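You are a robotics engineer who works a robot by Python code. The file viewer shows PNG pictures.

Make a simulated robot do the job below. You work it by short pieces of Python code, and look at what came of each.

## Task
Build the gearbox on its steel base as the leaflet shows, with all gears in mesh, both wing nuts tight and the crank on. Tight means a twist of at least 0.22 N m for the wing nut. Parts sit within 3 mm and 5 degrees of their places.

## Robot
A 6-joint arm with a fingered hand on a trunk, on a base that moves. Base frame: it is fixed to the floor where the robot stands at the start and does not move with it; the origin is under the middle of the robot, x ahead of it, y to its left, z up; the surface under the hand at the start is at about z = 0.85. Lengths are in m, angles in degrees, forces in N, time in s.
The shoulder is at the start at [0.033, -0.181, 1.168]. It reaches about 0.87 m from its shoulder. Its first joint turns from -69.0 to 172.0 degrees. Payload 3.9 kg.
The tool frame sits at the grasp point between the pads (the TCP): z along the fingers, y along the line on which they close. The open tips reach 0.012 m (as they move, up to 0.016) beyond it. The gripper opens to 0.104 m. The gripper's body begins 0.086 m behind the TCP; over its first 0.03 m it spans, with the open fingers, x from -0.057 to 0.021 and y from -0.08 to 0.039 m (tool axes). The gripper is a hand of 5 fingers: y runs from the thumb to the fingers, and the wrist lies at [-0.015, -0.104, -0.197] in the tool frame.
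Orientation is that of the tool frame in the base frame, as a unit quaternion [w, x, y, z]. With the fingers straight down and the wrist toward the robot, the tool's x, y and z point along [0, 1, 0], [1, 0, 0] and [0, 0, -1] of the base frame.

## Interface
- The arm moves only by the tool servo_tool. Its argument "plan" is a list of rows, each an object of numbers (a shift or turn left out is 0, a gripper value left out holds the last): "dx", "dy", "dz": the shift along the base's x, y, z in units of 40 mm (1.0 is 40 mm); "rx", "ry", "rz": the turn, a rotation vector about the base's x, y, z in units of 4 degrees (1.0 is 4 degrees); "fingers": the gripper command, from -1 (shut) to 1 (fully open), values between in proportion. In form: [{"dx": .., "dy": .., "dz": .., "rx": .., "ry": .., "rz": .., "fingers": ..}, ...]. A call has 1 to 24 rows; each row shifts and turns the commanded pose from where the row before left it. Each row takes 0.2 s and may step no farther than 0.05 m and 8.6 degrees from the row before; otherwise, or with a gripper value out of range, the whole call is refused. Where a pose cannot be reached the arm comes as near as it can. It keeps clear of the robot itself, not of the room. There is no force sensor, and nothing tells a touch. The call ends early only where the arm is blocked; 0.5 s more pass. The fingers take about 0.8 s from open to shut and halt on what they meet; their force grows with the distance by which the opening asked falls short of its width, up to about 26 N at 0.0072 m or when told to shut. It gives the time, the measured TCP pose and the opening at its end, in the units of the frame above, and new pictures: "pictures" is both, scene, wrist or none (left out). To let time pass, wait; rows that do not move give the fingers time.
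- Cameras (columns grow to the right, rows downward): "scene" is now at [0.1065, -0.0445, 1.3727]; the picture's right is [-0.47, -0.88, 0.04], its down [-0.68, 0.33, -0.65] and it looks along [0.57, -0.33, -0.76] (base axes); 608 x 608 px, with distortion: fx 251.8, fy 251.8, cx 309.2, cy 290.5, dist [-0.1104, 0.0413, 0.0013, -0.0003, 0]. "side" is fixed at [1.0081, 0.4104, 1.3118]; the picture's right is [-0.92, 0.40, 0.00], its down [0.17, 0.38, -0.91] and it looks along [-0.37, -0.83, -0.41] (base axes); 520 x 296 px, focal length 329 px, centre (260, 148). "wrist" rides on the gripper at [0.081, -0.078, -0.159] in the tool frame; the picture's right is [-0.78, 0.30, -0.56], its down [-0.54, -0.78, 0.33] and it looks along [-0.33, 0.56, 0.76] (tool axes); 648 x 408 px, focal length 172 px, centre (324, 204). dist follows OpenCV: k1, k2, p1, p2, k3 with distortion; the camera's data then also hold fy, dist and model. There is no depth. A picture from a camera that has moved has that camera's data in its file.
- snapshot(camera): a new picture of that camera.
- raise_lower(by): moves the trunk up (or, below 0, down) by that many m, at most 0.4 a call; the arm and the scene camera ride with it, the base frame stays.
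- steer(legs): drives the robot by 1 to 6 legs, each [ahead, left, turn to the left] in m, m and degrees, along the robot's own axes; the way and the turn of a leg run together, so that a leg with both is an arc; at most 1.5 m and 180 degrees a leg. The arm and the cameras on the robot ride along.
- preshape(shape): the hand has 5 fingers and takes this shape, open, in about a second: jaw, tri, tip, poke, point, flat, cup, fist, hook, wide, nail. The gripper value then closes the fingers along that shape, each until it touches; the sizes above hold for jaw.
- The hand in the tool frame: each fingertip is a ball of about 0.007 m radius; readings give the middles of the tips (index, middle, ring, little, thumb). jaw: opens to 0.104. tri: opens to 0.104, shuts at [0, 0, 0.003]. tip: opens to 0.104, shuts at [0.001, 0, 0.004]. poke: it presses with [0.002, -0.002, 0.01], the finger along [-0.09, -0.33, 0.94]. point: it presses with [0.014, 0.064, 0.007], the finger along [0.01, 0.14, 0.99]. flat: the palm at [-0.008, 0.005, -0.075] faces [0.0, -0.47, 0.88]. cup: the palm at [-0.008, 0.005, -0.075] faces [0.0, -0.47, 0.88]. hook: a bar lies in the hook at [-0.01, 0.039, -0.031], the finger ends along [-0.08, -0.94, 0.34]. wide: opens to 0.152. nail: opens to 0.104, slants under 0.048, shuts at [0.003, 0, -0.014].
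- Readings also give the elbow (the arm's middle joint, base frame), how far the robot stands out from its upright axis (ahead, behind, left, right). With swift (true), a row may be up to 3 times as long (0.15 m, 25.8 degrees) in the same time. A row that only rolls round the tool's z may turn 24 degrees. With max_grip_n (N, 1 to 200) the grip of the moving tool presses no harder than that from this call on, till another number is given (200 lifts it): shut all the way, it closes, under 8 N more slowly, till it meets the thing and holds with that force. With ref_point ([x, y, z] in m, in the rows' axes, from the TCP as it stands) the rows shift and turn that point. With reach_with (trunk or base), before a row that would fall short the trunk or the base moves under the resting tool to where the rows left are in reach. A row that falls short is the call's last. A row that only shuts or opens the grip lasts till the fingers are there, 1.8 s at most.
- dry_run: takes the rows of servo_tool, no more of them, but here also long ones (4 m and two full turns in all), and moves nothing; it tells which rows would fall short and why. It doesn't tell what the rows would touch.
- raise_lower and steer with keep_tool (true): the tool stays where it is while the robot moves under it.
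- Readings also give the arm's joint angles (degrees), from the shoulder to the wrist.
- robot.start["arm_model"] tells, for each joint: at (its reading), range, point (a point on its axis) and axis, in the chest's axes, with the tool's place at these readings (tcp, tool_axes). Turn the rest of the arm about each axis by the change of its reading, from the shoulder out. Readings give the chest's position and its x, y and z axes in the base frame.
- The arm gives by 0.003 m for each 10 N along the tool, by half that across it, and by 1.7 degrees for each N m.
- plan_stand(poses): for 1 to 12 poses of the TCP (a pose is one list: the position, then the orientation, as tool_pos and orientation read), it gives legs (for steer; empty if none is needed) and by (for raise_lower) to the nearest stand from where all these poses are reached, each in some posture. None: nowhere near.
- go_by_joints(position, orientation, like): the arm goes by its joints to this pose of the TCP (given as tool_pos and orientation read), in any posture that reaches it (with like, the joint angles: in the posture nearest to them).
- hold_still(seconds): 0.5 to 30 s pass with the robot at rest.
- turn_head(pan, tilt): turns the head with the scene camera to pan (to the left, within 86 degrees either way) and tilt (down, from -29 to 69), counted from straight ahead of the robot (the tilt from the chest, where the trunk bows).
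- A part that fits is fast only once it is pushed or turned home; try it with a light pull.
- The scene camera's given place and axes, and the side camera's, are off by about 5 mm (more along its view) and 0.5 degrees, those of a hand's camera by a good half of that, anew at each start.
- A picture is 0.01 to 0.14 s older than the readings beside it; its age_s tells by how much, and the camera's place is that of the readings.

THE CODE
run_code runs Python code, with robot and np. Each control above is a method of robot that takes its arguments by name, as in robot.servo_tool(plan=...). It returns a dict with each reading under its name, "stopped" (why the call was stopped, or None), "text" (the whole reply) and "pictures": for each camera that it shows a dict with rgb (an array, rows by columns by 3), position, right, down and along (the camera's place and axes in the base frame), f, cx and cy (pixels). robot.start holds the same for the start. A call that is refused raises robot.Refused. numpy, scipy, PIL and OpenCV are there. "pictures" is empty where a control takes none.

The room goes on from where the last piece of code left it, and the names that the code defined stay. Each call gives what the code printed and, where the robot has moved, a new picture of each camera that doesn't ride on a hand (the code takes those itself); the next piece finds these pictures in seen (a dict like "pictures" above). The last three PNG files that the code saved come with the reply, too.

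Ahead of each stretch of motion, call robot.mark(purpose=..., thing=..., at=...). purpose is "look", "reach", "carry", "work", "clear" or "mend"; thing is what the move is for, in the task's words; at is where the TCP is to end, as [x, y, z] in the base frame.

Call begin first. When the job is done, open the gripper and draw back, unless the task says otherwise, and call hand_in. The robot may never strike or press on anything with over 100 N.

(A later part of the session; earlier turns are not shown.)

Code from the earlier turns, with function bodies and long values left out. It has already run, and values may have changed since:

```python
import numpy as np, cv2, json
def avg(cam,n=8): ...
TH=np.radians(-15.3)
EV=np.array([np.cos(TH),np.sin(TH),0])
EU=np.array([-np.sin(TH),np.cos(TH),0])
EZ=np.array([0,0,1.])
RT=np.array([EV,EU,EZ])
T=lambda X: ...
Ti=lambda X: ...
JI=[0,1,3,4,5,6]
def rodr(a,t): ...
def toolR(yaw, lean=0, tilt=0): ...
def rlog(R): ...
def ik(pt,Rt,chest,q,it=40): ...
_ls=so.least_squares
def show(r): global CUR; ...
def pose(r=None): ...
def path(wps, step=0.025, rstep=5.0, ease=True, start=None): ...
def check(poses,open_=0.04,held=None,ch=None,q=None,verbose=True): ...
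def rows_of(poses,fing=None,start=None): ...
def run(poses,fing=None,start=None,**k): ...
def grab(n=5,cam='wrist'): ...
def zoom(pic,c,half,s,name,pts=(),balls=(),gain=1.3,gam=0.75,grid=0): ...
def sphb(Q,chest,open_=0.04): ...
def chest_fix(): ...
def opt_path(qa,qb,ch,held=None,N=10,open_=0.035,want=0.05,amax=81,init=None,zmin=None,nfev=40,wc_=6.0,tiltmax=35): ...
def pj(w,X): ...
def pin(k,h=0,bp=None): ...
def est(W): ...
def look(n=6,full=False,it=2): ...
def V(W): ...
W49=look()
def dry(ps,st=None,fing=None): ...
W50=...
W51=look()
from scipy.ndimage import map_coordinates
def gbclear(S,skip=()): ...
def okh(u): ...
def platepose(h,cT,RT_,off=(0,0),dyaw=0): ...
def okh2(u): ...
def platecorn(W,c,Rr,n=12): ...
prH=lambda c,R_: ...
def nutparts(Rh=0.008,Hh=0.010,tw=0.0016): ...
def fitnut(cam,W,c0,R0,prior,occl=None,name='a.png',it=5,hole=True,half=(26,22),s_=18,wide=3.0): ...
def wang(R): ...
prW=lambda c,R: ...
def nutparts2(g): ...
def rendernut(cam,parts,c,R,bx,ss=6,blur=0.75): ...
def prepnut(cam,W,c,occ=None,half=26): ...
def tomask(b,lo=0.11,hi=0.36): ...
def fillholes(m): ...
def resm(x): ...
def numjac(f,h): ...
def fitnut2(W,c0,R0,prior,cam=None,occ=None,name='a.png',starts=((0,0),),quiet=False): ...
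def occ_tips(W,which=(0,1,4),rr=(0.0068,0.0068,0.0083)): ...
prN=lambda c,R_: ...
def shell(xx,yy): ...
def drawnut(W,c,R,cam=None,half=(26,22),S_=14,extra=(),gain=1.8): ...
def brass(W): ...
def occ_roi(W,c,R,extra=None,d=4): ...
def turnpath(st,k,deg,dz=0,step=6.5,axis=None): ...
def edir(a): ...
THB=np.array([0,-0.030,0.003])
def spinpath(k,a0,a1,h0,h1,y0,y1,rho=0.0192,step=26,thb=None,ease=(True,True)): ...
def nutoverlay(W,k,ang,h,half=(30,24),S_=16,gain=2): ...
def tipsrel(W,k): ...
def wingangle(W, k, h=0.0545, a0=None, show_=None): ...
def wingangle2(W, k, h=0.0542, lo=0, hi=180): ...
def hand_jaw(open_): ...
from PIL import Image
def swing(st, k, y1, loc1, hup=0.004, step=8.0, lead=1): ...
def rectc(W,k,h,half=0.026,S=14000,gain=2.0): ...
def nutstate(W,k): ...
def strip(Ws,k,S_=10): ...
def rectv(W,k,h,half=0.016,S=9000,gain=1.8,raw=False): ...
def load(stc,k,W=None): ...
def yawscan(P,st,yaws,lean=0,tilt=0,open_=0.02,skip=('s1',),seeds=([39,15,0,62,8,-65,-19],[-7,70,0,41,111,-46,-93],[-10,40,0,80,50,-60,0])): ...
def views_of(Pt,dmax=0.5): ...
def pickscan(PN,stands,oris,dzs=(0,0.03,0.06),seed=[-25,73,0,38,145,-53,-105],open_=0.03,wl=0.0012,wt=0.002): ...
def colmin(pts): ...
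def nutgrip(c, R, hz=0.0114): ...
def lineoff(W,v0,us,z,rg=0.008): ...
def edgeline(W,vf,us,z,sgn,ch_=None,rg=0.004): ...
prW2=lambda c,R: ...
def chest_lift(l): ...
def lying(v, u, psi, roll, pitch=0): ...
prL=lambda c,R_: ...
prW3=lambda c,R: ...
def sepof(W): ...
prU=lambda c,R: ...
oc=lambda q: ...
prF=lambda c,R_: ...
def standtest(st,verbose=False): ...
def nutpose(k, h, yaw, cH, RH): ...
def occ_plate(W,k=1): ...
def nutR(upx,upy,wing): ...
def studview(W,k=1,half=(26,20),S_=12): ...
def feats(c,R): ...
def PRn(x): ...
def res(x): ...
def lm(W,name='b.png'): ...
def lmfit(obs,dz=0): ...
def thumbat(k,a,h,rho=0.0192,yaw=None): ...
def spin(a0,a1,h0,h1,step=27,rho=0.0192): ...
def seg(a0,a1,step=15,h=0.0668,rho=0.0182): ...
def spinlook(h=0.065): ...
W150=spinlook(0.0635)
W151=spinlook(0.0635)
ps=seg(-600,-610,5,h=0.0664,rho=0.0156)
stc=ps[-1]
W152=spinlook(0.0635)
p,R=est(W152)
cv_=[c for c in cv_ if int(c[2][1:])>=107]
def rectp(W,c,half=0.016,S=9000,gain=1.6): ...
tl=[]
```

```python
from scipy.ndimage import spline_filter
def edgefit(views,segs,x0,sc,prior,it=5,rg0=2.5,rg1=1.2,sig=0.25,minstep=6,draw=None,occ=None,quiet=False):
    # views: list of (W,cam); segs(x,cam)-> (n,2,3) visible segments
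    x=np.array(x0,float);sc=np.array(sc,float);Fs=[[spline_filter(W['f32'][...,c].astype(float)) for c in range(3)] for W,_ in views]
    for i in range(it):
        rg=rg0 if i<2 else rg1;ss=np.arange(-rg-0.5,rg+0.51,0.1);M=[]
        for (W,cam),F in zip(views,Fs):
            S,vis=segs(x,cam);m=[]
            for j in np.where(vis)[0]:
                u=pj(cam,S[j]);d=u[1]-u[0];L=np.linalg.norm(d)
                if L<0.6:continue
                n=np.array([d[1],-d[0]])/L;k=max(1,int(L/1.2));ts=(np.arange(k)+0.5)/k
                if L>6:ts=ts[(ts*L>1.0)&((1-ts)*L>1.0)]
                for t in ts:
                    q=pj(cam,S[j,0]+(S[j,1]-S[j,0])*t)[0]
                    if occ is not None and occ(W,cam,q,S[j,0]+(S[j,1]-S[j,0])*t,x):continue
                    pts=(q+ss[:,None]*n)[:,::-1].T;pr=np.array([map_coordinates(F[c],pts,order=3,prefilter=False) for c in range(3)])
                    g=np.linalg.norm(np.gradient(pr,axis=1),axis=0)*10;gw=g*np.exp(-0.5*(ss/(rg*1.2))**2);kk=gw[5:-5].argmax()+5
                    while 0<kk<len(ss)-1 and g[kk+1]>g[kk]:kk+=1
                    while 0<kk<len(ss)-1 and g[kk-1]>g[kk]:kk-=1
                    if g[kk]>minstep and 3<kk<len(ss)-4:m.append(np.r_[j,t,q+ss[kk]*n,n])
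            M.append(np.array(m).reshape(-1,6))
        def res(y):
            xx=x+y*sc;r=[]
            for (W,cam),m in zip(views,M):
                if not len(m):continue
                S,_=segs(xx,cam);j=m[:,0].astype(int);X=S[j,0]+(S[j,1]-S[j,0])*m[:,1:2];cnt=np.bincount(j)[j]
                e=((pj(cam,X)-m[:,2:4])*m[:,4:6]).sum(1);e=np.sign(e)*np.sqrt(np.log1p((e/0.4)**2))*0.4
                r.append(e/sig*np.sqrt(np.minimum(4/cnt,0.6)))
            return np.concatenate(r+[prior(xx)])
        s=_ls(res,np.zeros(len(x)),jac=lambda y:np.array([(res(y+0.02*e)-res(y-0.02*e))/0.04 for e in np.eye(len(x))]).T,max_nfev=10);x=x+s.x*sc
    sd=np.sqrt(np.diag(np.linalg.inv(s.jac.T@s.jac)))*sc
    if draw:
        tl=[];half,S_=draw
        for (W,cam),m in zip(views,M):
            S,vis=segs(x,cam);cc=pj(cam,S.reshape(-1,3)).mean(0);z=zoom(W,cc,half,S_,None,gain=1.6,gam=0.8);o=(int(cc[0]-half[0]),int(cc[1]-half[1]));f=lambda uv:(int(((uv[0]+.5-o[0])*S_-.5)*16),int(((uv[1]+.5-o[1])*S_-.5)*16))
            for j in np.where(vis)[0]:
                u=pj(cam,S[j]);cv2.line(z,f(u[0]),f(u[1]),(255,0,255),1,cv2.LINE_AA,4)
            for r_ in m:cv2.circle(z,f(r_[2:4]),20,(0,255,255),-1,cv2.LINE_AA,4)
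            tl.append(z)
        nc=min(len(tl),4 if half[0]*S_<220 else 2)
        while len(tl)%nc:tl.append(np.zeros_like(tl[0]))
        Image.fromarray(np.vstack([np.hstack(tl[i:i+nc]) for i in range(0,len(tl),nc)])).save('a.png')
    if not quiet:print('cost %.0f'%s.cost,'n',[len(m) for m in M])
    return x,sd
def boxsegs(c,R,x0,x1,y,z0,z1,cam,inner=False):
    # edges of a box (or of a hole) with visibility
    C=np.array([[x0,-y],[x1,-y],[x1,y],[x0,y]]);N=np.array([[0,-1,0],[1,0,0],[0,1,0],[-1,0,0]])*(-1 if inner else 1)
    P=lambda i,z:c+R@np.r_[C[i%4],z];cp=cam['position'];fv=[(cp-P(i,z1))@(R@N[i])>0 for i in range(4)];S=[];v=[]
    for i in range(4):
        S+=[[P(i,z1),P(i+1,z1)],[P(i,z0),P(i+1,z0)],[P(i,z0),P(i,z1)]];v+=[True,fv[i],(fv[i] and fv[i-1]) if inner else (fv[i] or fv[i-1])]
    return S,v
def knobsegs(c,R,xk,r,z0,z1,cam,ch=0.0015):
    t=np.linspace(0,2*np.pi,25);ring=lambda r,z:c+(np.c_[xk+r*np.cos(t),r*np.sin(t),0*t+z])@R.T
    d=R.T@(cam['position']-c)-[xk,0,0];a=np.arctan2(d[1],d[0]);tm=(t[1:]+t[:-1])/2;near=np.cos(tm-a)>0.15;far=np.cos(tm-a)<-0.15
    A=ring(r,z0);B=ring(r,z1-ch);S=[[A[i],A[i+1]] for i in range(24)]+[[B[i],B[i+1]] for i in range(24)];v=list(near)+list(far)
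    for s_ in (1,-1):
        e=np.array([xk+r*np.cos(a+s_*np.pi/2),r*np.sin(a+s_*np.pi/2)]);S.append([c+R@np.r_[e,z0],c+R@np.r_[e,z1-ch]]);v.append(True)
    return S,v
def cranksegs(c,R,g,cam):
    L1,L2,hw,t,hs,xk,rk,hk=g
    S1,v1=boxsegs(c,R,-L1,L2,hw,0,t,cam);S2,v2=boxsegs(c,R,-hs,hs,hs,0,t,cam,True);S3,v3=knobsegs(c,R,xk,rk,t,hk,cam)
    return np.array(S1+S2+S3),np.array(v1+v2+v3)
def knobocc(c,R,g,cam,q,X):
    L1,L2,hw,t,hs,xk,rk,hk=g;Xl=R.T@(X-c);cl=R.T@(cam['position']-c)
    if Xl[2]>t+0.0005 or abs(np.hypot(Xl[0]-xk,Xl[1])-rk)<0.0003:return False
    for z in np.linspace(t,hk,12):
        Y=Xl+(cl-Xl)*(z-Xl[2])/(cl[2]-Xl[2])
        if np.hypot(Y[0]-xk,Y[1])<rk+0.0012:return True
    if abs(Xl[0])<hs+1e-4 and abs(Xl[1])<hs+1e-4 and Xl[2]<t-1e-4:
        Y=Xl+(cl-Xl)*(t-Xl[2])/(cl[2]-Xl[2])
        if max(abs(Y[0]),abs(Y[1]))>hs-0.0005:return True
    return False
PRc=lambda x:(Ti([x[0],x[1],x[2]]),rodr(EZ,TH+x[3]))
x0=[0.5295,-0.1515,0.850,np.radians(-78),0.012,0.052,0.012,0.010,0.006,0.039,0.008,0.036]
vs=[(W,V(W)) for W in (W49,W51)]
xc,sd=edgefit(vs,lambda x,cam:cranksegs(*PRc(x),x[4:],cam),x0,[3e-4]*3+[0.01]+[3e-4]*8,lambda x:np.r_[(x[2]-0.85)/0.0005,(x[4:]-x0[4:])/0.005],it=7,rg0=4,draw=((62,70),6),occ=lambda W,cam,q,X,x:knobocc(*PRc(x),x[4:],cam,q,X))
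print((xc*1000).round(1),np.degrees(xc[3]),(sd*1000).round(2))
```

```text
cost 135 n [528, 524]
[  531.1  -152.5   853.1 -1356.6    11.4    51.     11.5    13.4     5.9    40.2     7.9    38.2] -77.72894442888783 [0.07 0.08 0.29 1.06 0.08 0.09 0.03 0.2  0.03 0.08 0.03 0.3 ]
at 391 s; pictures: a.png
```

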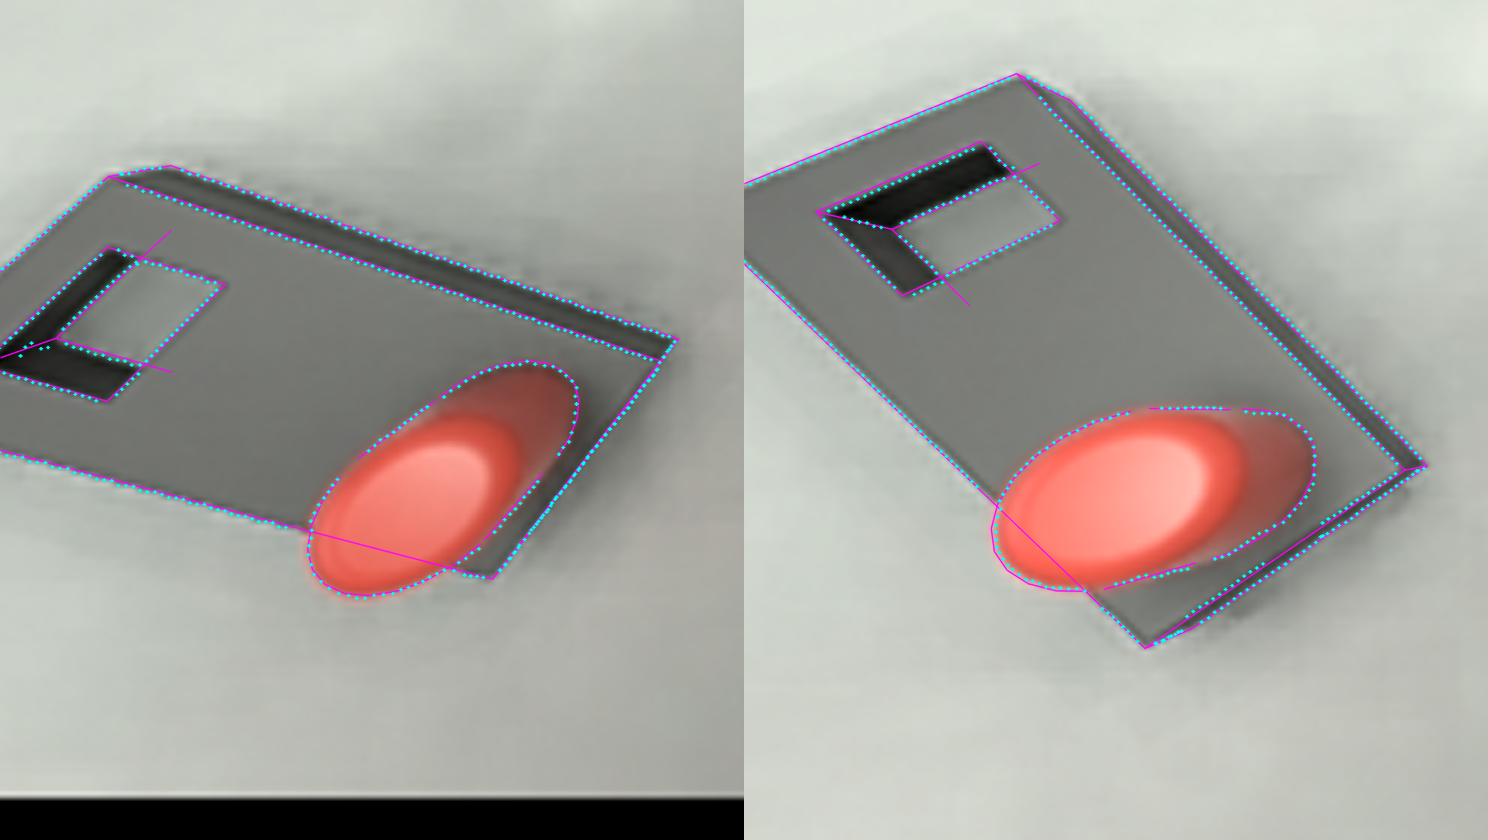

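```python
G=[]
for W in (W49,W50,W51):
    x_,sd=edgefit([(W,V(W))],lambda x,cam:cranksegs(*PRc(x),x[4:],cam),np.r_[0.530,-0.1517,0.85,xc[3],xc[4:]*1.014],[3e-4]*3+[0.01]+[3e-4]*8,lambda x:np.r_[(x[2]-0.85)/0.0001,(x[4:]-xc[4:]*1.014)/0.002],it=5,rg0=3,occ=lambda W,cam,q,X,x:knobocc(*PRc(x),x[4:],cam,q,X));G.append(x_)
    print((x_*1000).round(1),np.degrees(x_[3]).round(1))
XC=np.mean(G,0)
def sqsegs(x,cam):
    c=pin(2)+Ti([x[0],x[1],0]);R=rodr(EZ,TH+x[2]);a,b,h0,h1,h2=x[3:8]
    S,v=boxsegs(c,R,-a,a,a,h0,h1,cam);C=np.array([[-1,-1],[1,-1],[1,1],[-1,1]]);N=np.array([[0,-1,0],[1,0,0],[0,1,0],[-1,0,0]])
    P=lambda i,r,z:c+R@np.r_[C[i%4]*r,z];cp=cam['position']
    fv=[(cp-P(i,a,h1))@(R@N[i])>0 for i in range(4)];cv=[(cp-P(i,a,h1))@(R@(N[i]*(h2-h1)+np.array([0,0,a-b])))>0 for i in range(4)]
    for i in range(4):
        v[3*i]=(not fv[i]) and cv[i];S+=[[P(i,b,h2),P(i+1,b,h2)],[P(i,a,h1),P(i,b,h2)]];v+=[not cv[i],cv[i]!=cv[i-1]]
    return np.array(S),np.array(v)
names=['W130','W131','W134','W135','W139','W142','W146','W147']
vs=[(globals()[n],V(globals()[n])) for n in names]
xs0=np.array([0.0,0.0005,np.radians(45),0.0057,0.0046,0.073,0.0865,0.0885])
xs,sd=edgefit(vs,sqsegs,xs0,[2e-4,2e-4,0.02]+[2e-4]*5,lambda x:np.r_[x[:2]/0.002,(x[3:]-xs0[3:])/[0.001,0.001,0.003,0.003,0.003]],it=6,rg0=1.5,rg1=1.0,draw=((16,16),12))
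print((xs*1000).round(2),np.degrees(xs[2]),(sd*1000).round(2))
```

```text
cost 31 n [528]
[  529.9  -151.8   850.  -1358.5    11.6    52.     11.8    13.      5.9    40.9     8.1    37.6] -77.8
cost 34 n [530]
[  529.   -152.1   850.  -1355.5    11.8    51.9    11.8    12.8     6.     40.8     8.1    37.8] -77.7
cost 44 n [526]
[  530.3  -151.6   850.  -1358.     11.7    51.7    11.8    13.      6.     40.6     8.1    37.8] -77.8
cost 143 n [34, 40, 40, 37, 41, 42, 40, 33]
[  1.13   0.24 895.24   5.82   5.11  69.59  85.91  87.97] 51.293559243931185 [0.05 0.05 7.55 0.04 0.18 0.16 1.03 0.31]
at 391 s; pictures: a.png
```

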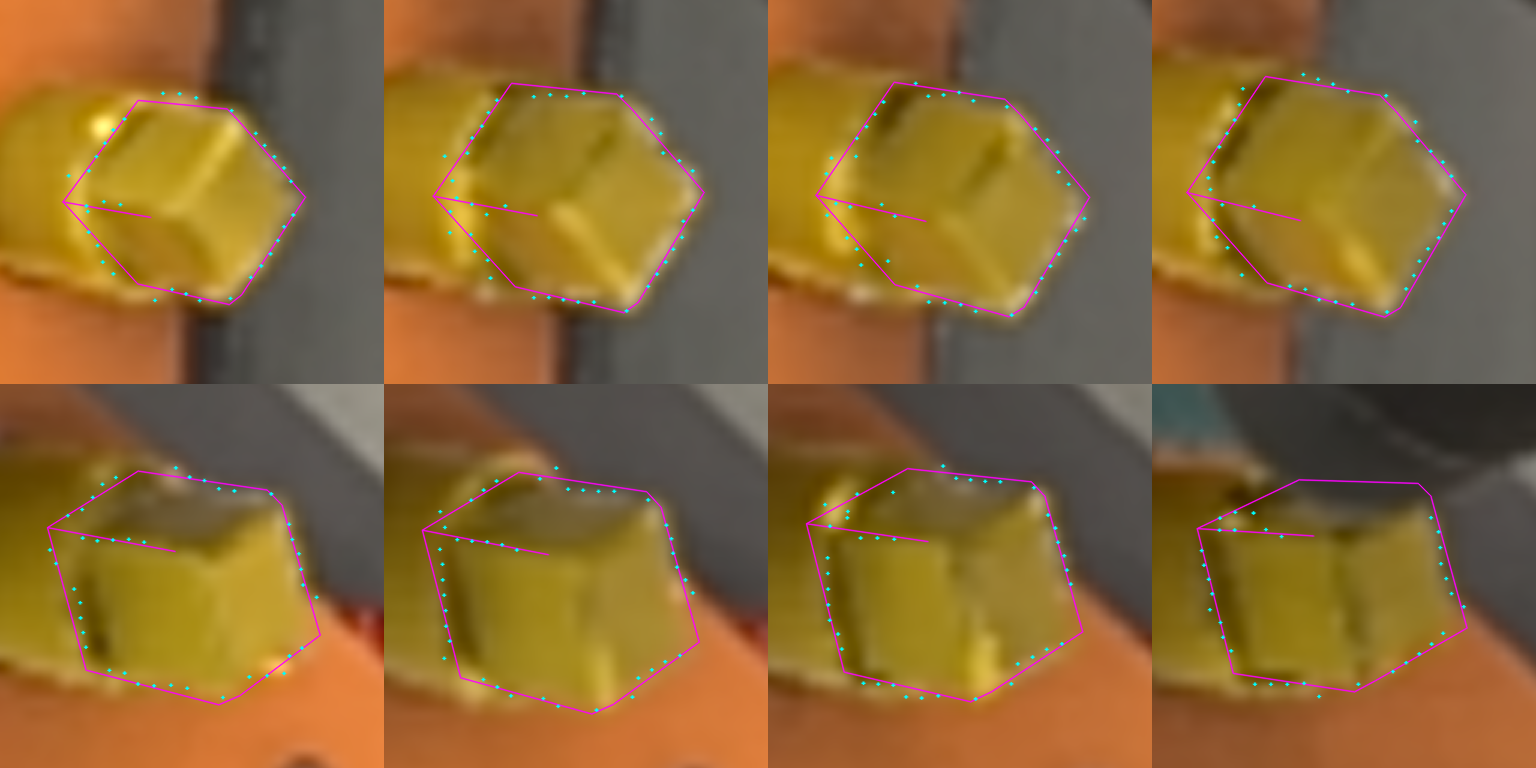

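```python
def sqsegs2(x,cam):
    S,v=sqsegs(x,cam);v=v.copy()
    for i in range(4):v[3*i+1]=False
    return S,v
xs0=np.array([0.001,0.0003,np.radians(51),0.0057,0.0048,0.075,0.087,0.088])
prS=lambda x:np.r_[x[:2]/0.003,(x[3:]-xs0[3:])/[0.0005,0.0005,0.00005,0.001,0.002],(x[7]-x[6]-x[3]+x[4])/0.0001]
for names in (['W130','W131','W133','W134','W135','W136'],['W139','W142','W146'],['W70','W71','W73'],['W129','W130','W131','W133','W134','W136','W139','W142','W146']):
    vs=[(globals()[n],V(globals()[n])) for n in names]
    xs,sd=edgefit(vs,sqsegs2,xs0,[2e-4,2e-4,0.02]+[2e-4]*5,prS,it=6,rg0=1.5,rg1=1.0,draw=((16,16),12) if names[0]=='W70' else None)
    print(names,(xs*1000).round(2),np.degrees(xs[2]).round(1),(sd*1000).round(2))
XS=xs
```

```text
cost 41 n [22, 23, 25, 23, 23, 27]
['W130', 'W131', 'W133', 'W134', 'W135', 'W136'] [  0.85   0.27 841.94   5.7    4.82  75.    87.51  88.39] 48.2 [0.48 0.09 9.65 0.04 0.49 0.05 0.6  0.74]
cost 25 n [25, 25, 23]
['W139', 'W142', 'W146'] [  1.18   0.13 891.97   5.66   4.8   75.    87.1   87.97] 51.1 [ 0.27  0.69 12.11  0.06  0.49  0.05  0.78  0.86]
cost 27 n [26, 26, 27]
['W70', 'W71', 'W73'] [  0.12   0.54 852.15   5.83   4.83  75.    87.42  88.42] 48.8 [ 0.46  0.07 12.19  0.06  0.49  0.05  0.8   0.88]
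cost 68 n [20, 23, 23, 25, 23, 27, 26, 28, 25]
['W129', 'W130', 'W131', 'W133', 'W134', 'W136', 'W139', 'W142', 'W146'] [  0.91   0.27 853.44   5.72   4.74  75.    87.48  88.47] 48.9 [0.05 0.04 7.17 0.03 0.46 0.05 0.1  0.47]
at 391 s; pictures: a.png
```

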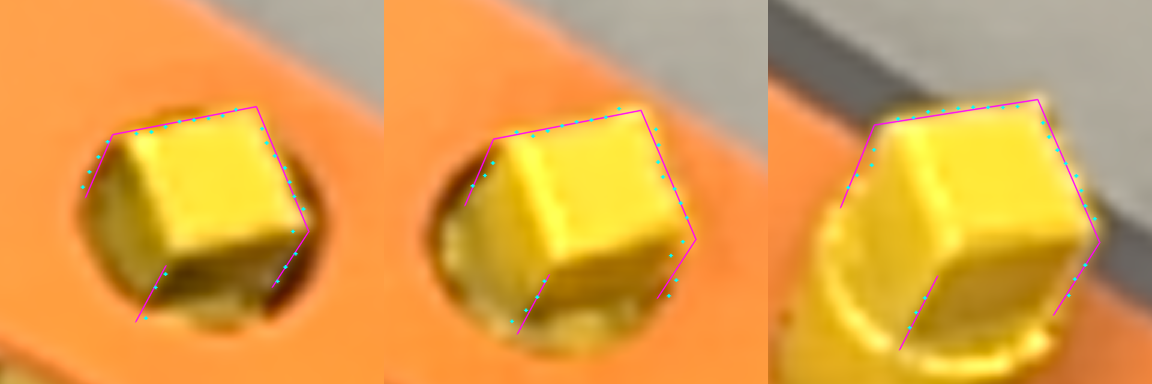

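```python
GC=XC[4:].copy();cC,RC=PRc(XC);phiC=np.degrees(XC[3])
OFF=0.003
RGc=toolR(phiC+90,0,-0.5);PGc=cC+RC[:,0]*OFF+EZ*0.0132
ch=chest_fix()
qg,e=ik(PGc+EZ*0.052,RGc,ch,[-27,2,0,132,-14,-72,25]);print(T(PGc),qg.round(),e)
w1=thumbat(1,172,0.0675,0.0205);w2=thumbat(1,178,0.092,0.022)
q2,e=ik(w2[0]+EZ*0.012,w2[1],ch,CUR['joint angles'])
Q,wps=opt_path(q2,qg,ch,None,N=8,open_=0.046,want=0.05,zmin=0.90,init=[[10,30,0,95,15,-72,15],[-15,12,0,122,0,-75,25]])
print(Q.round());print([T(w[0]).round(3).tolist() for w in wps])
ps=path([w1,w2]+wps,step=[0.008,0.014]+[0.03]+[0.04]*(len(wps)-2)+[0.028],rstep=5,start=stc)
Qc,e,c=check(ps,0.046);S=sphb(Qc,ch,0.046)[0];print({k:round(v.min()*1000) for k,v in gbclear(S,('s1',)).items()});dry(ps,stc)
```

```text
[ 0.5304 -0.1548  0.8632] [-25.  -1.   0. 133. -15. -73.  23.] 6.760344396691111e-07
path clr [37. 37. 43. 69. 53. 45. 44. 41. 42. 53.]
[[ 21.  44.   0.  74.  33. -63.  14.]
 [ 13.  50.   0.  85.  38. -70.  16.]
 [  4.  53.   0.  96.  37. -75.  18.]
 [ -3.  54.   0. 106.  32. -80.  19.]
 [-10.  52.   0. 116.  25. -84.  20.]
 [-16.  47.   0. 124.  16. -86.  21.]
 [-21.  39.   0. 129.   7. -86.  22.]
 [-24.  28.   0. 133.  -1. -83.  22.]
 [-25.  14.   0. 134.  -8. -79.  23.]
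 [-25.  -1.   0. 133. -15. -73.  23.]]
[[0.839, -0.293, 0.977], [0.793, -0.297, 0.978], [0.748, -0.296, 0.975], [0.704, -0.288, 0.969], [0.661, -0.275, 0.961], [0.621, -0.256, 0.952], [0.585, -0.229, 0.942], [0.556, -0.194, 0.929], [0.53, -0.155, 0.915]]
rows 23 ikerr 0.0000 jm 10 maxdq 8 alpha -1..54 elb min 64 |j6| min 58 {'leaf': 0.033, 'duct': 0.065, 'wall': 0.1} end [-25.  -1.   0. 133. -15. -73.  23.]
{'shaft': 25, 'p3': 81, 'p4': 122, 'p5': 175, 's6': 230, 'green': 144, 'red': 112}
dry: would fall short: row 23 (row 23: the arm would meet the robot's body; short by 0.006 m and 1.0 degrees; the last pose is in reach with the trunk moved by -0.4 m; with reach_with the robot looks for a place from which the rows are in reach)
at 391 s; pictures: scene, side
```

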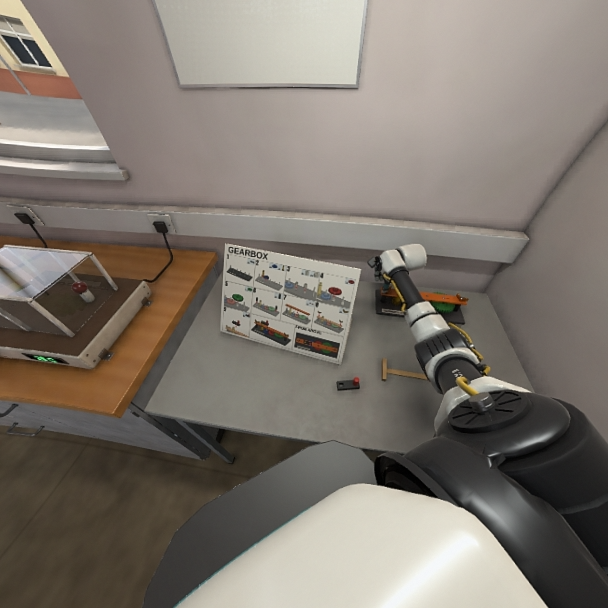

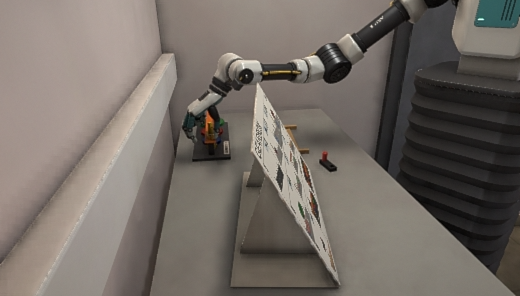

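```python
def probe(ps_,st):
    rows=rows_of(ps_,None,st);return robot.dry_run(plan=rows)['text'].split('\n')[0][:110]
base=[w2,wps[2],wps[5]]
for o_ in [(12.2,0,0),(12.2,3,0),(16,0,0),(16,2,1),(18,2,1),(18,3,2),(20,4,2)]:
    R=toolR(*o_);qq=[ik(PGc+EZ*z,R,ch,qg)[0] for z in (0.05,0)]
    print(o_,[q[JI].round().astype(int).tolist() for q in qq],probe(base+[(PGc+EZ*0.05,R),(PGc+EZ*0.025,R),(PGc-EZ*0.003,R)],stc))
```

```text
(12.2, 0, 0) [[-25, 0, 133, -15, -74, 23], [-27, 0, 124, -16, -64, 26]] would fall short: row 4, 5, 6 (row 4: the arm would meet the robot's body; short by 0.006 m and 1.0 degrees; n
(12.2, 3, 0) [[-26, 3, 134, -11, -73, 27], [-28, 3, 125, -12, -62, 29]] every row is in reach
(16, 0, 0) [[-26, 2, 133, -11, -73, 21], [-27, 2, 125, -12, -63, 23]] every row is in reach
(16, 2, 1) [[-26, 5, 134, -8, -74, 24], [-27, 4, 125, -9, -64, 25]] every row is in reach
(18, 2, 1) [[-26, 7, 134, -6, -74, 23], [-28, 5, 125, -7, -63, 23]] every row is in reach
(18, 3, 2) [[-26, 8, 134, -4, -75, 25], [-27, 7, 126, -5, -65, 24]] every row is in reach
(20, 4, 2) [[-27, 11, 135, 0, -73, 25], [-28, 9, 126, -2, -64, 24]] every row is in reach
at 391 s; pictures: scene, side
```

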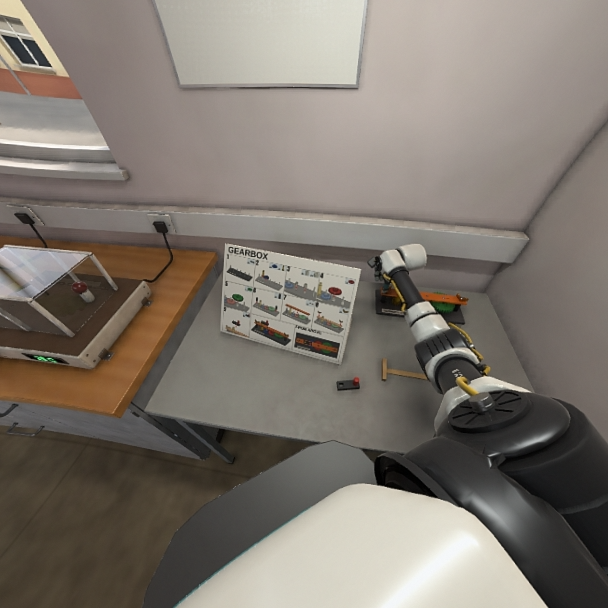

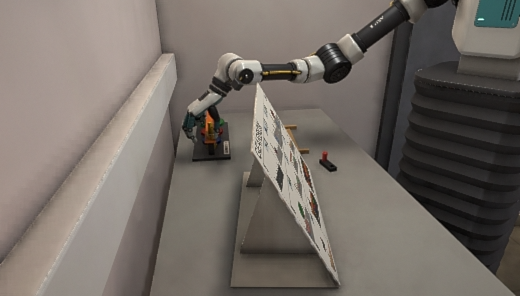

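```python
RGc=toolR(16,1.5,1);PGc=cC+RC[:,0]*OFF+EZ*0.0132
qg,e=ik(PGc+EZ*0.052,RGc,ch,qg)
Q,wps=opt_path(q2,qg,ch,None,N=8,open_=0.046,want=0.05,zmin=0.90,init=list(Q[1:-1]))
psA=path([w1],step=0.007,rstep=5,start=stc)
ps=path([w1,w2]+wps,step=[0.008,0.014]+[0.03]+[0.04]*(len(wps)-2)+[0.028],rstep=5,start=stc)
Qc,e,c=check(ps,0.046);S=sphb(Qc,ch,0.046)[0];print({k:round(v.min()*1000) for k,v in gbclear(S,('s1',)).items()})
if c>0.025 and dry(ps,stc):
    robot.mark(purpose='reach',thing='crank',at=list(map(float,PGc)))
    run(ps,start=stc)
    W153=grab(8)
    Image.fromarray(np.clip(W153['f32']*1.4,0,255).astype(np.uint8)).resize((1296,816),Image.BICUBIC).save('b.png')
    S2=avg('scene',10);Image.fromarray(zoom(S2,pj(S2,pin(3,0.05))[0],(60,36),10,None,gain=1.4,gam=0.9)).save('c.png')
```

```text
path clr [37. 37. 44. 70. 55. 45. 44. 41. 43. 52.]
rows 23 ikerr 0.0000 jm 9 maxdq 8 alpha 5..55 elb min 64 |j6| min 58 {'leaf': 0.033, 'duct': 0.065, 'wall': 0.1} end [-26.   5.   0. 134.  -8. -75.  23.]
{'shaft': 25, 'p3': 81, 'p4': 122, 'p5': 175, 's6': 230, 'green': 144, 'red': 112}
dry: every row is in reach
t 397.1 stop None T [ 0.5279 -0.1549  0.9153] yaw 16.1 z [-0.0222  0.0217 -0.9995] w 0.0457 q [-26.0, 4.8, 0.0, 134.1, -8.3, -74.1, 23.2]
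  stand [ 0.137  -0.1061] 35.7 chest [0.074, -0.1507, 1.3459] trunk [-0.449, 0.008] tips [[0.0083, 0.0302, 0.0041], [-0.0087, 0.0301, 0.0046], [-0.0248, -0.0068, -0.0561], [-0.0351, -0.0079, -0.0619], [0.0004, -0.0299, 0.0029]]
  err mm [-2.5 -0.1  0.1] deg [ 0.08 -0.1   0.09]
at 397 s; pictures: scene, side, b.png, c.png
```

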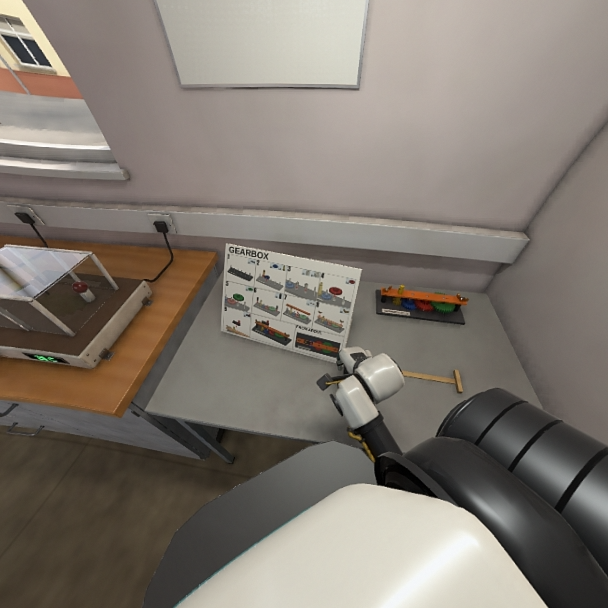

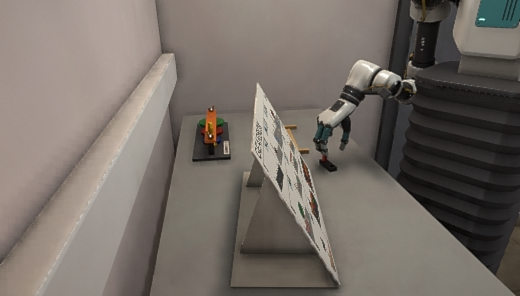

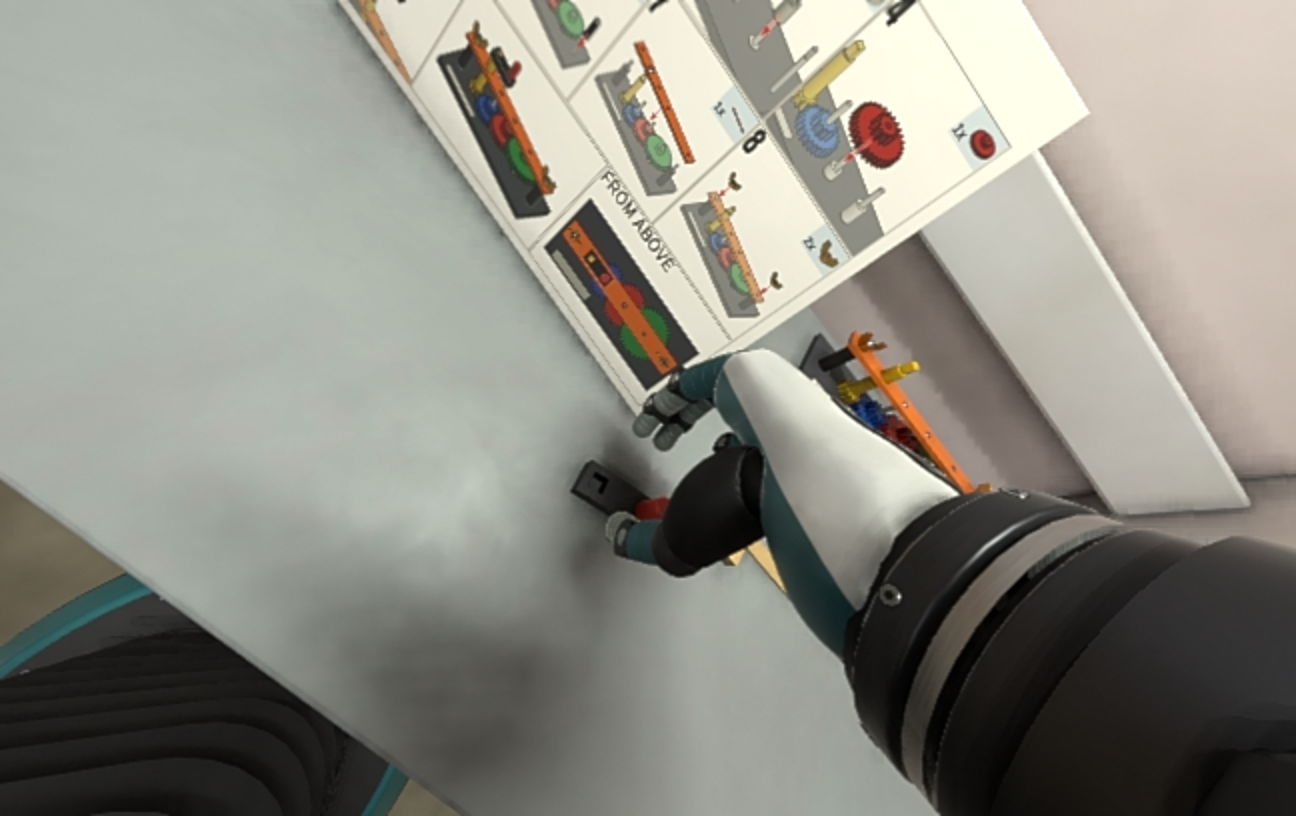

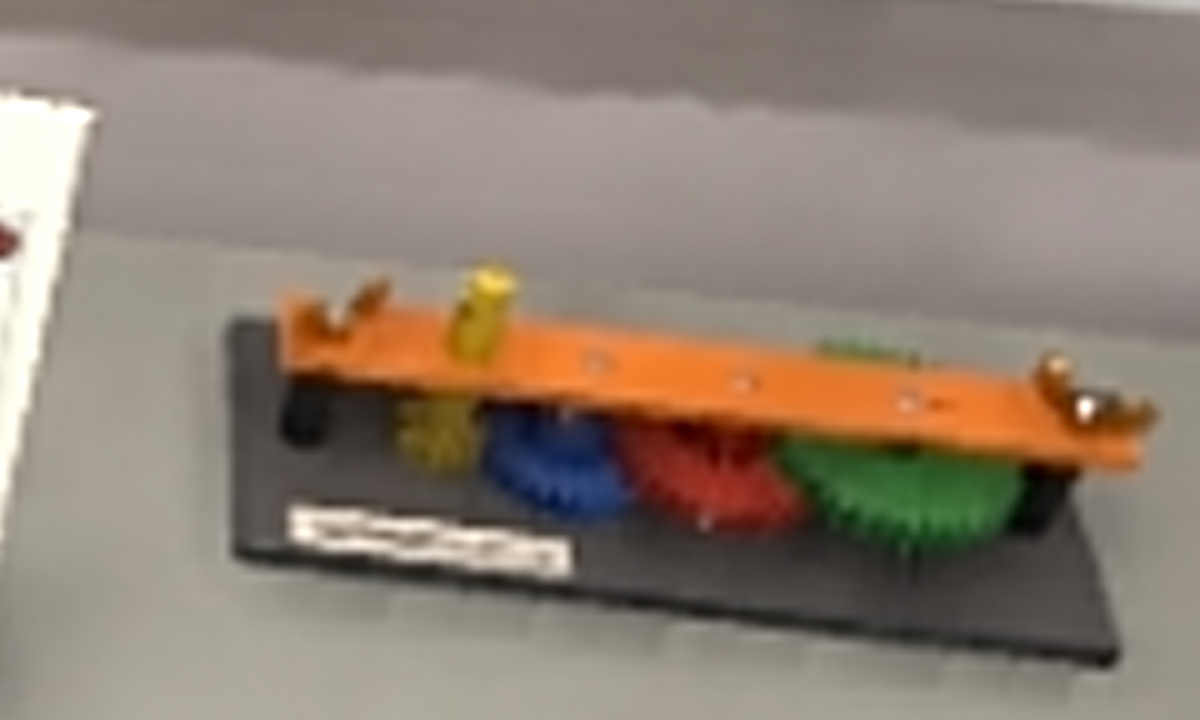

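```python
def handocc(W,cam,q):
    f=occ_tips(W,(0,1,4),(0.0085,0.0085,0.0095));return bool(f(np.array([q[0]]),np.array([q[1]]))[0])
def fitcrank_world(W,x0,draw=((36,30),14),it=5):
    return edgefit([(W,V(W))],lambda x,cam:cranksegs(*PRc(x),GC,cam),x0,[3e-4]*3+[0.01],lambda x:np.r_[(x[2]-0.85)/0.0003],it=it,rg0=3,draw=draw,minstep=3,occ=lambda W,cam,q,X,x:knobocc(*PRc(x),GC,cam,q,X) or handocc(W,cam,q))
xc2,sd=fitcrank_world(W153,XC[:4]);print((xc2*1000).round(1),np.degrees(xc2[3]))
W=W153;w=V(W);Image.fromarray(zoom(W,pj(w,pin(1,0.06))[0],(30,24),16,None,gain=1.3,gam=0.9)).save('b.png')
WA=118;RN_=toolR(WA-90)
def thumbpose(lever,back,h,R=RN_,wa=WA):return (pin(1,h)+edir(wa)*lever+edir(wa+90)*back-R@THB,R)
wN=[thumbpose(0.0168,0.0145,0.098),thumbpose(0.0168,0.0115,0.0668)]
qn,e=ik(wN[0][0],wN[0][1],ch,[21,44,0,74,40,-63,0])
Q,wps=opt_path(CUR['joint angles'],qn,ch,None,N=8,open_=0.046,want=0.05,zmin=0.90,init=list(Q[1:-1][::-1]))
ps=path(wps+[wN[1]],step=[0.028]+[0.04]*(len(wps)-2)+[0.03,0.013],rstep=5)
Qc,e,c=check(ps,0.046);S=sphb(Qc,ch,0.046)[0];print({k:round(v.min()*1000) for k,v in gbclear(S,('s1',)).items()});dry(ps)
print([T(w_[0]).round(3).tolist() for w_ in ps[-8:]])
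```

```text
cost 20 n [119]
[  529.6  -150.7   850.  -1370.8] -78.54110271181275
path clr [52. 43. 43. 43. 44. 47. 57. 60. 40. 41.]
rows 23 ikerr 0.0000 jm 10 maxdq 7 alpha 7..49 elb min 63 |j6| min 58 {'leaf': 0.034, 'duct': 0.069} end [ 26.  42.   0.  63.  44. -58. -11.]
{'shaft': 36, 'p3': 92, 'p4': 137, 'p5': 192, 's6': 243, 'green': 159, 'red': 115}
dry: every row is in reach
[[0.819, -0.282, 0.956], [0.838, -0.278, 0.959], [0.858, -0.273, 0.961], [0.876, -0.269, 0.963], [0.883, -0.267, 0.964], [0.884, -0.266, 0.956], [0.885, -0.266, 0.941], [0.885, -0.266, 0.933]]
at 397 s; pictures: scene, side, a.png, b.png
```

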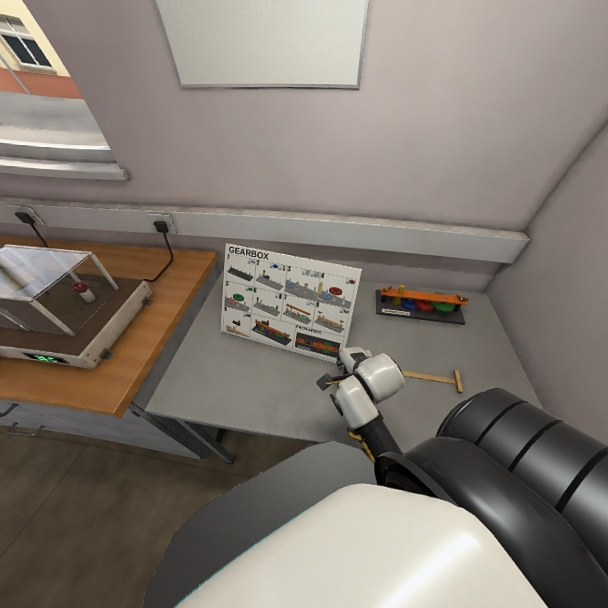

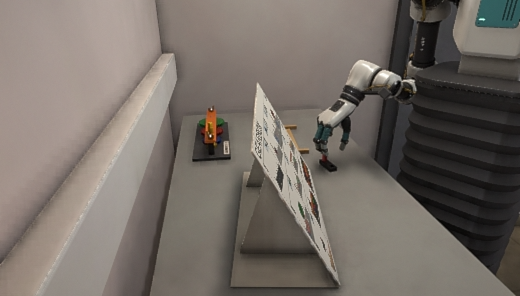

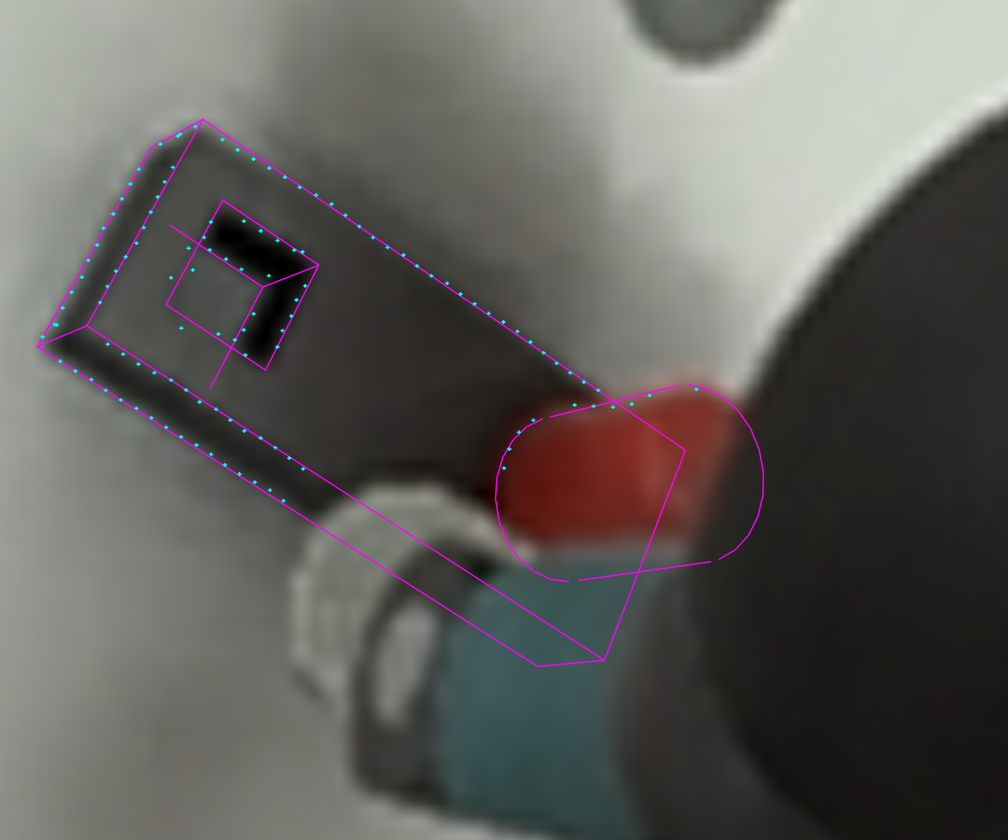

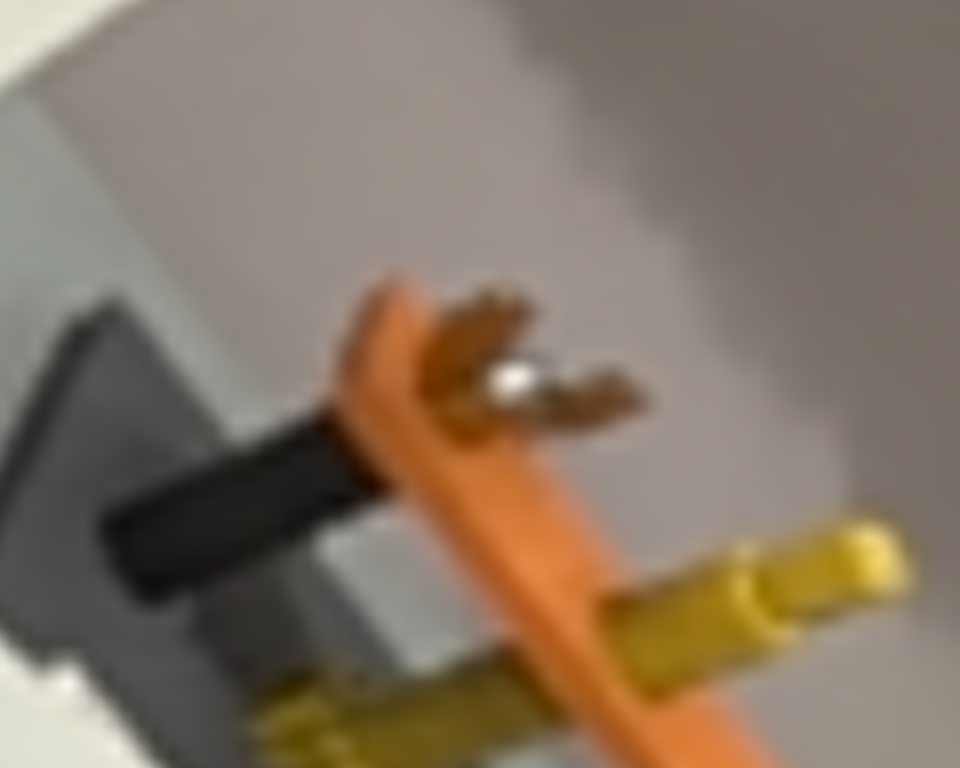

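```python
print(len(ps))
for p in ps[::3]+[ps[-1]]:
    print(np.round(p[0],4), np.round(T(p[0]),4) if True else '')
```

```text
23
[ 0.47   -0.2966  0.9163] [ 0.5317 -0.1621  0.9163]
[ 0.4826 -0.3398  0.922 ] [ 0.5551 -0.2004  0.922 ]
[ 0.5013 -0.3829  0.9281] [ 0.5846 -0.237   0.9281]
[ 0.5538 -0.4373  0.9364] [ 0.6495 -0.2756  0.9364]
[ 0.6491 -0.4765  0.9483] [ 0.7518 -0.2884  0.9483]
[ 0.7162 -0.4878  0.9565] [ 0.8195 -0.2815  0.9565]
[ 0.7742 -0.4902  0.9634] [ 0.8761 -0.2685  0.9634]
[ 0.7832 -0.4899  0.9407] [ 0.8847 -0.2658  0.9407]
[ 0.7833 -0.4896  0.9328] [ 0.8847 -0.2656  0.9328]
at 397 s; pictures: none, as the robot has not moved
```

```python
robot.mark(purpose="reach",thing="left wing nut",at=[float(x) for x in ps[-1][0]])
r=run(ps)
W0=look(8)
print('est',T(est(W0)[0]),'read',T(pose()[0]),'want',T(ps[-1][0]))
im=rectc(W0,1,0.0715);Image.fromarray(im).save('a.png')
Image.fromarray(W0['rgb']).resize((1296,816),Image.LANCZOS).save('b.png')
print(THB, r['fingertips'])
```

```text
t 402.2 stop None T [ 0.888  -0.2623  0.931 ] yaw 28.4 z [-0.0024 -0.0055 -1.    ] w 0.0464 q [26.0, 41.1, 0.0, 63.5, 42.8, -58.8, -11.3]
  stand [ 0.137  -0.1061] 35.7 chest [0.0772, -0.1513, 1.3462] trunk [-0.449, 0.008] tips [[0.0083, 0.0302, 0.0041], [-0.0087, 0.0301, 0.0046], [-0.0248, -0.0068, -0.0561], [-0.0351, -0.0079, -0.0619], [0.0, -0.0316, 0.0022]]
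  err mm [ 3.2  3.3 -1.8] deg [-0.32  0.14  0.37]
est [ 0.8884 -0.2628  0.9303] read [ 0.888  -0.2623  0.931 ] want [ 0.8847 -0.2656  0.9328]
[ 0.    -0.03   0.003] [[0.0083, 0.0302, 0.0041], [-0.0087, 0.0301, 0.0046], [-0.0248, -0.0068, -0.0561], [-0.0351, -0.0079, -0.0619], [0.0, -0.0316, 0.0022]]
at 402 s; pictures: scene, side, a.png, b.png
```

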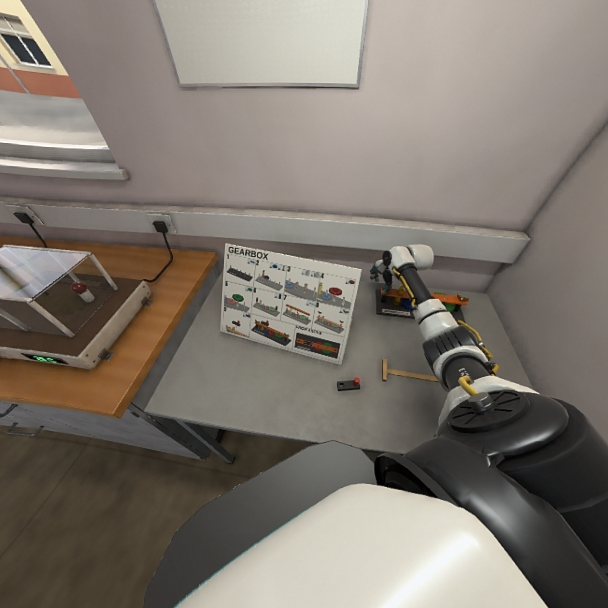

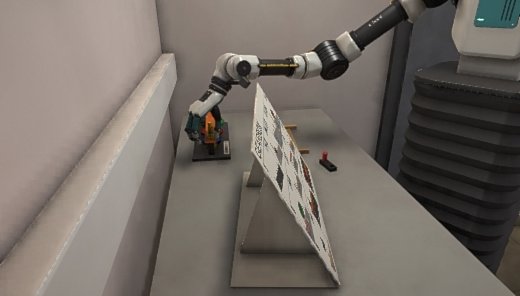

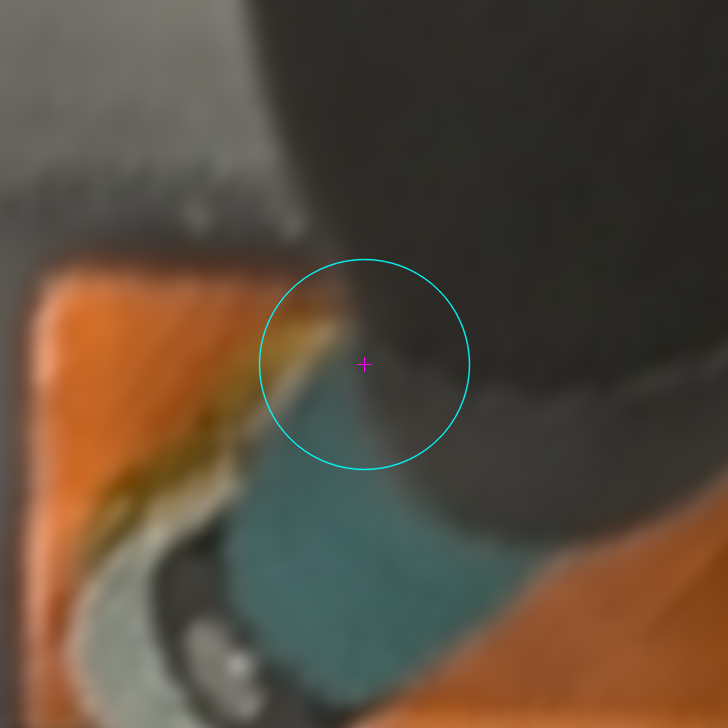

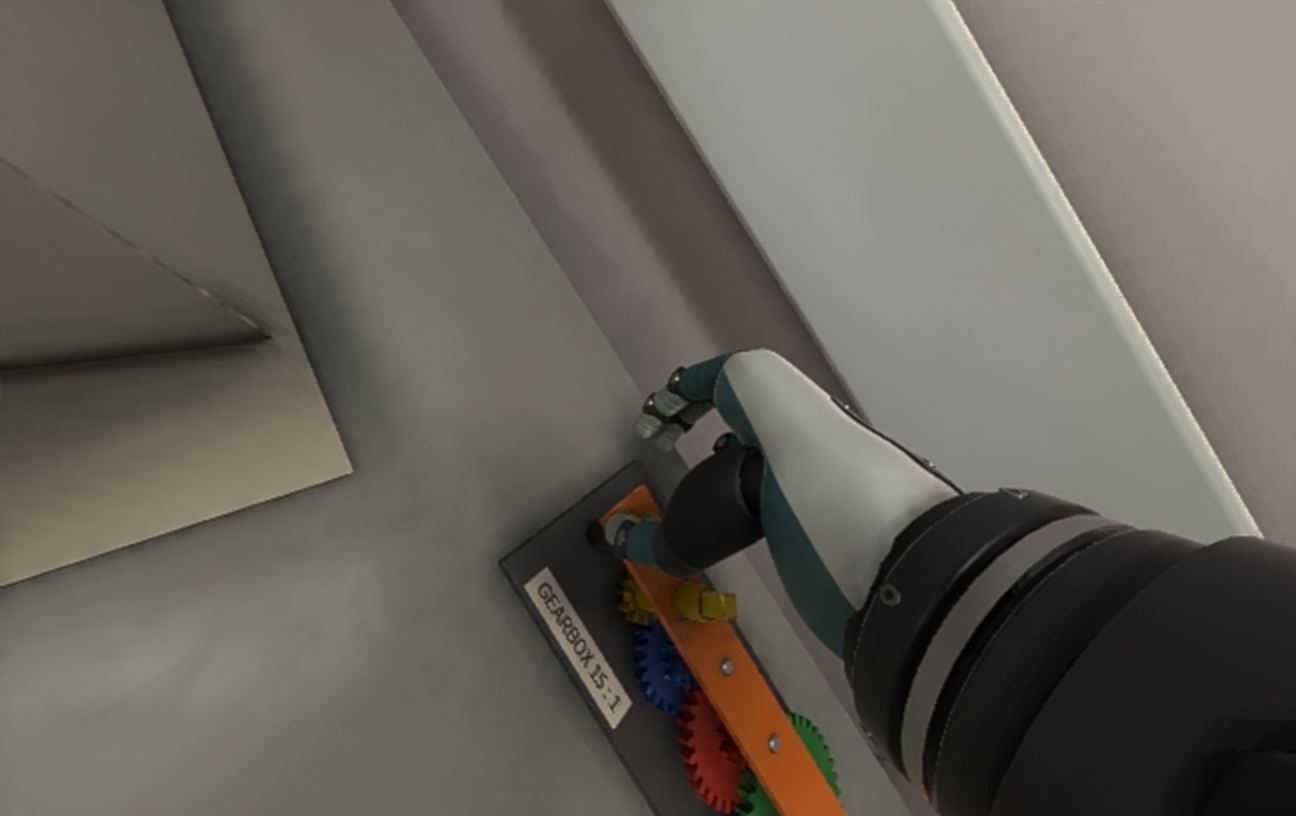

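```python
def thumbrel(W=None,wa=WA):
    p,R=pose() if W is None else est(W)
    out=[]
    for i in (4,0,1):
        t=p+R@np.array(CUR['fingertips'][i]);d=t-pin(1,0)
        out.append((round(1000*d@edir(wa),1),round(1000*d@edir(wa+90),1),round(1000*d[2],1)))
    print('lever,back,h thumb/index/middle',out)
thumbrel();thumbrel(W0)
im=zoom(W0,pin(1,0.068),half=28,s=14) if False else None
u=pj(V(W0),pin(1,0.068)[None])[0];print(u)
F=np.clip(W0['f32']*1.6,0,255).astype(np.uint8)
x0,y0=int(u[0])-30,int(u[1])-30
c=Image.fromarray(F).crop((x0,y0,x0+60,y0+60)).resize((900,900),Image.BICUBIC);a=np.array(c)
def dr(P,col,a=a):
    q=(pj(V(W0),np.array(P))-[x0,y0]+0.5)*15
    cv2.polylines(a,[q.astype(np.int32)],False,col,1,cv2.LINE_AA)
dr([pin(1,0.0726)+edir(WA)*s for s in (-0.02,0.02)],(0,255,255))
dr([pin(1,0.054)+edir(t)*0.0075 for t in range(0,361,10)],(255,0,255))
Image.fromarray(a).save('a.png')
```

```text
lever,back,h thumb/index/middle [(np.float64(18.0), np.float64(8.7), np.float64(65.9)), (np.float64(26.7), np.float64(-53.0), np.float64(63.7)), (np.float64(9.7), np.float64(-53.1), np.float64(63.3))]
lever,back,h thumb/index/middle [(np.float64(17.4), np.float64(8.6), np.float64(65.2)), (np.float64(26.0), np.float64(-53.2), np.float64(63.0)), (np.float64(9.0), np.float64(-53.2), np.float64(62.6))]
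[327.1664 262.7502]
at 402 s; pictures: a.png
```

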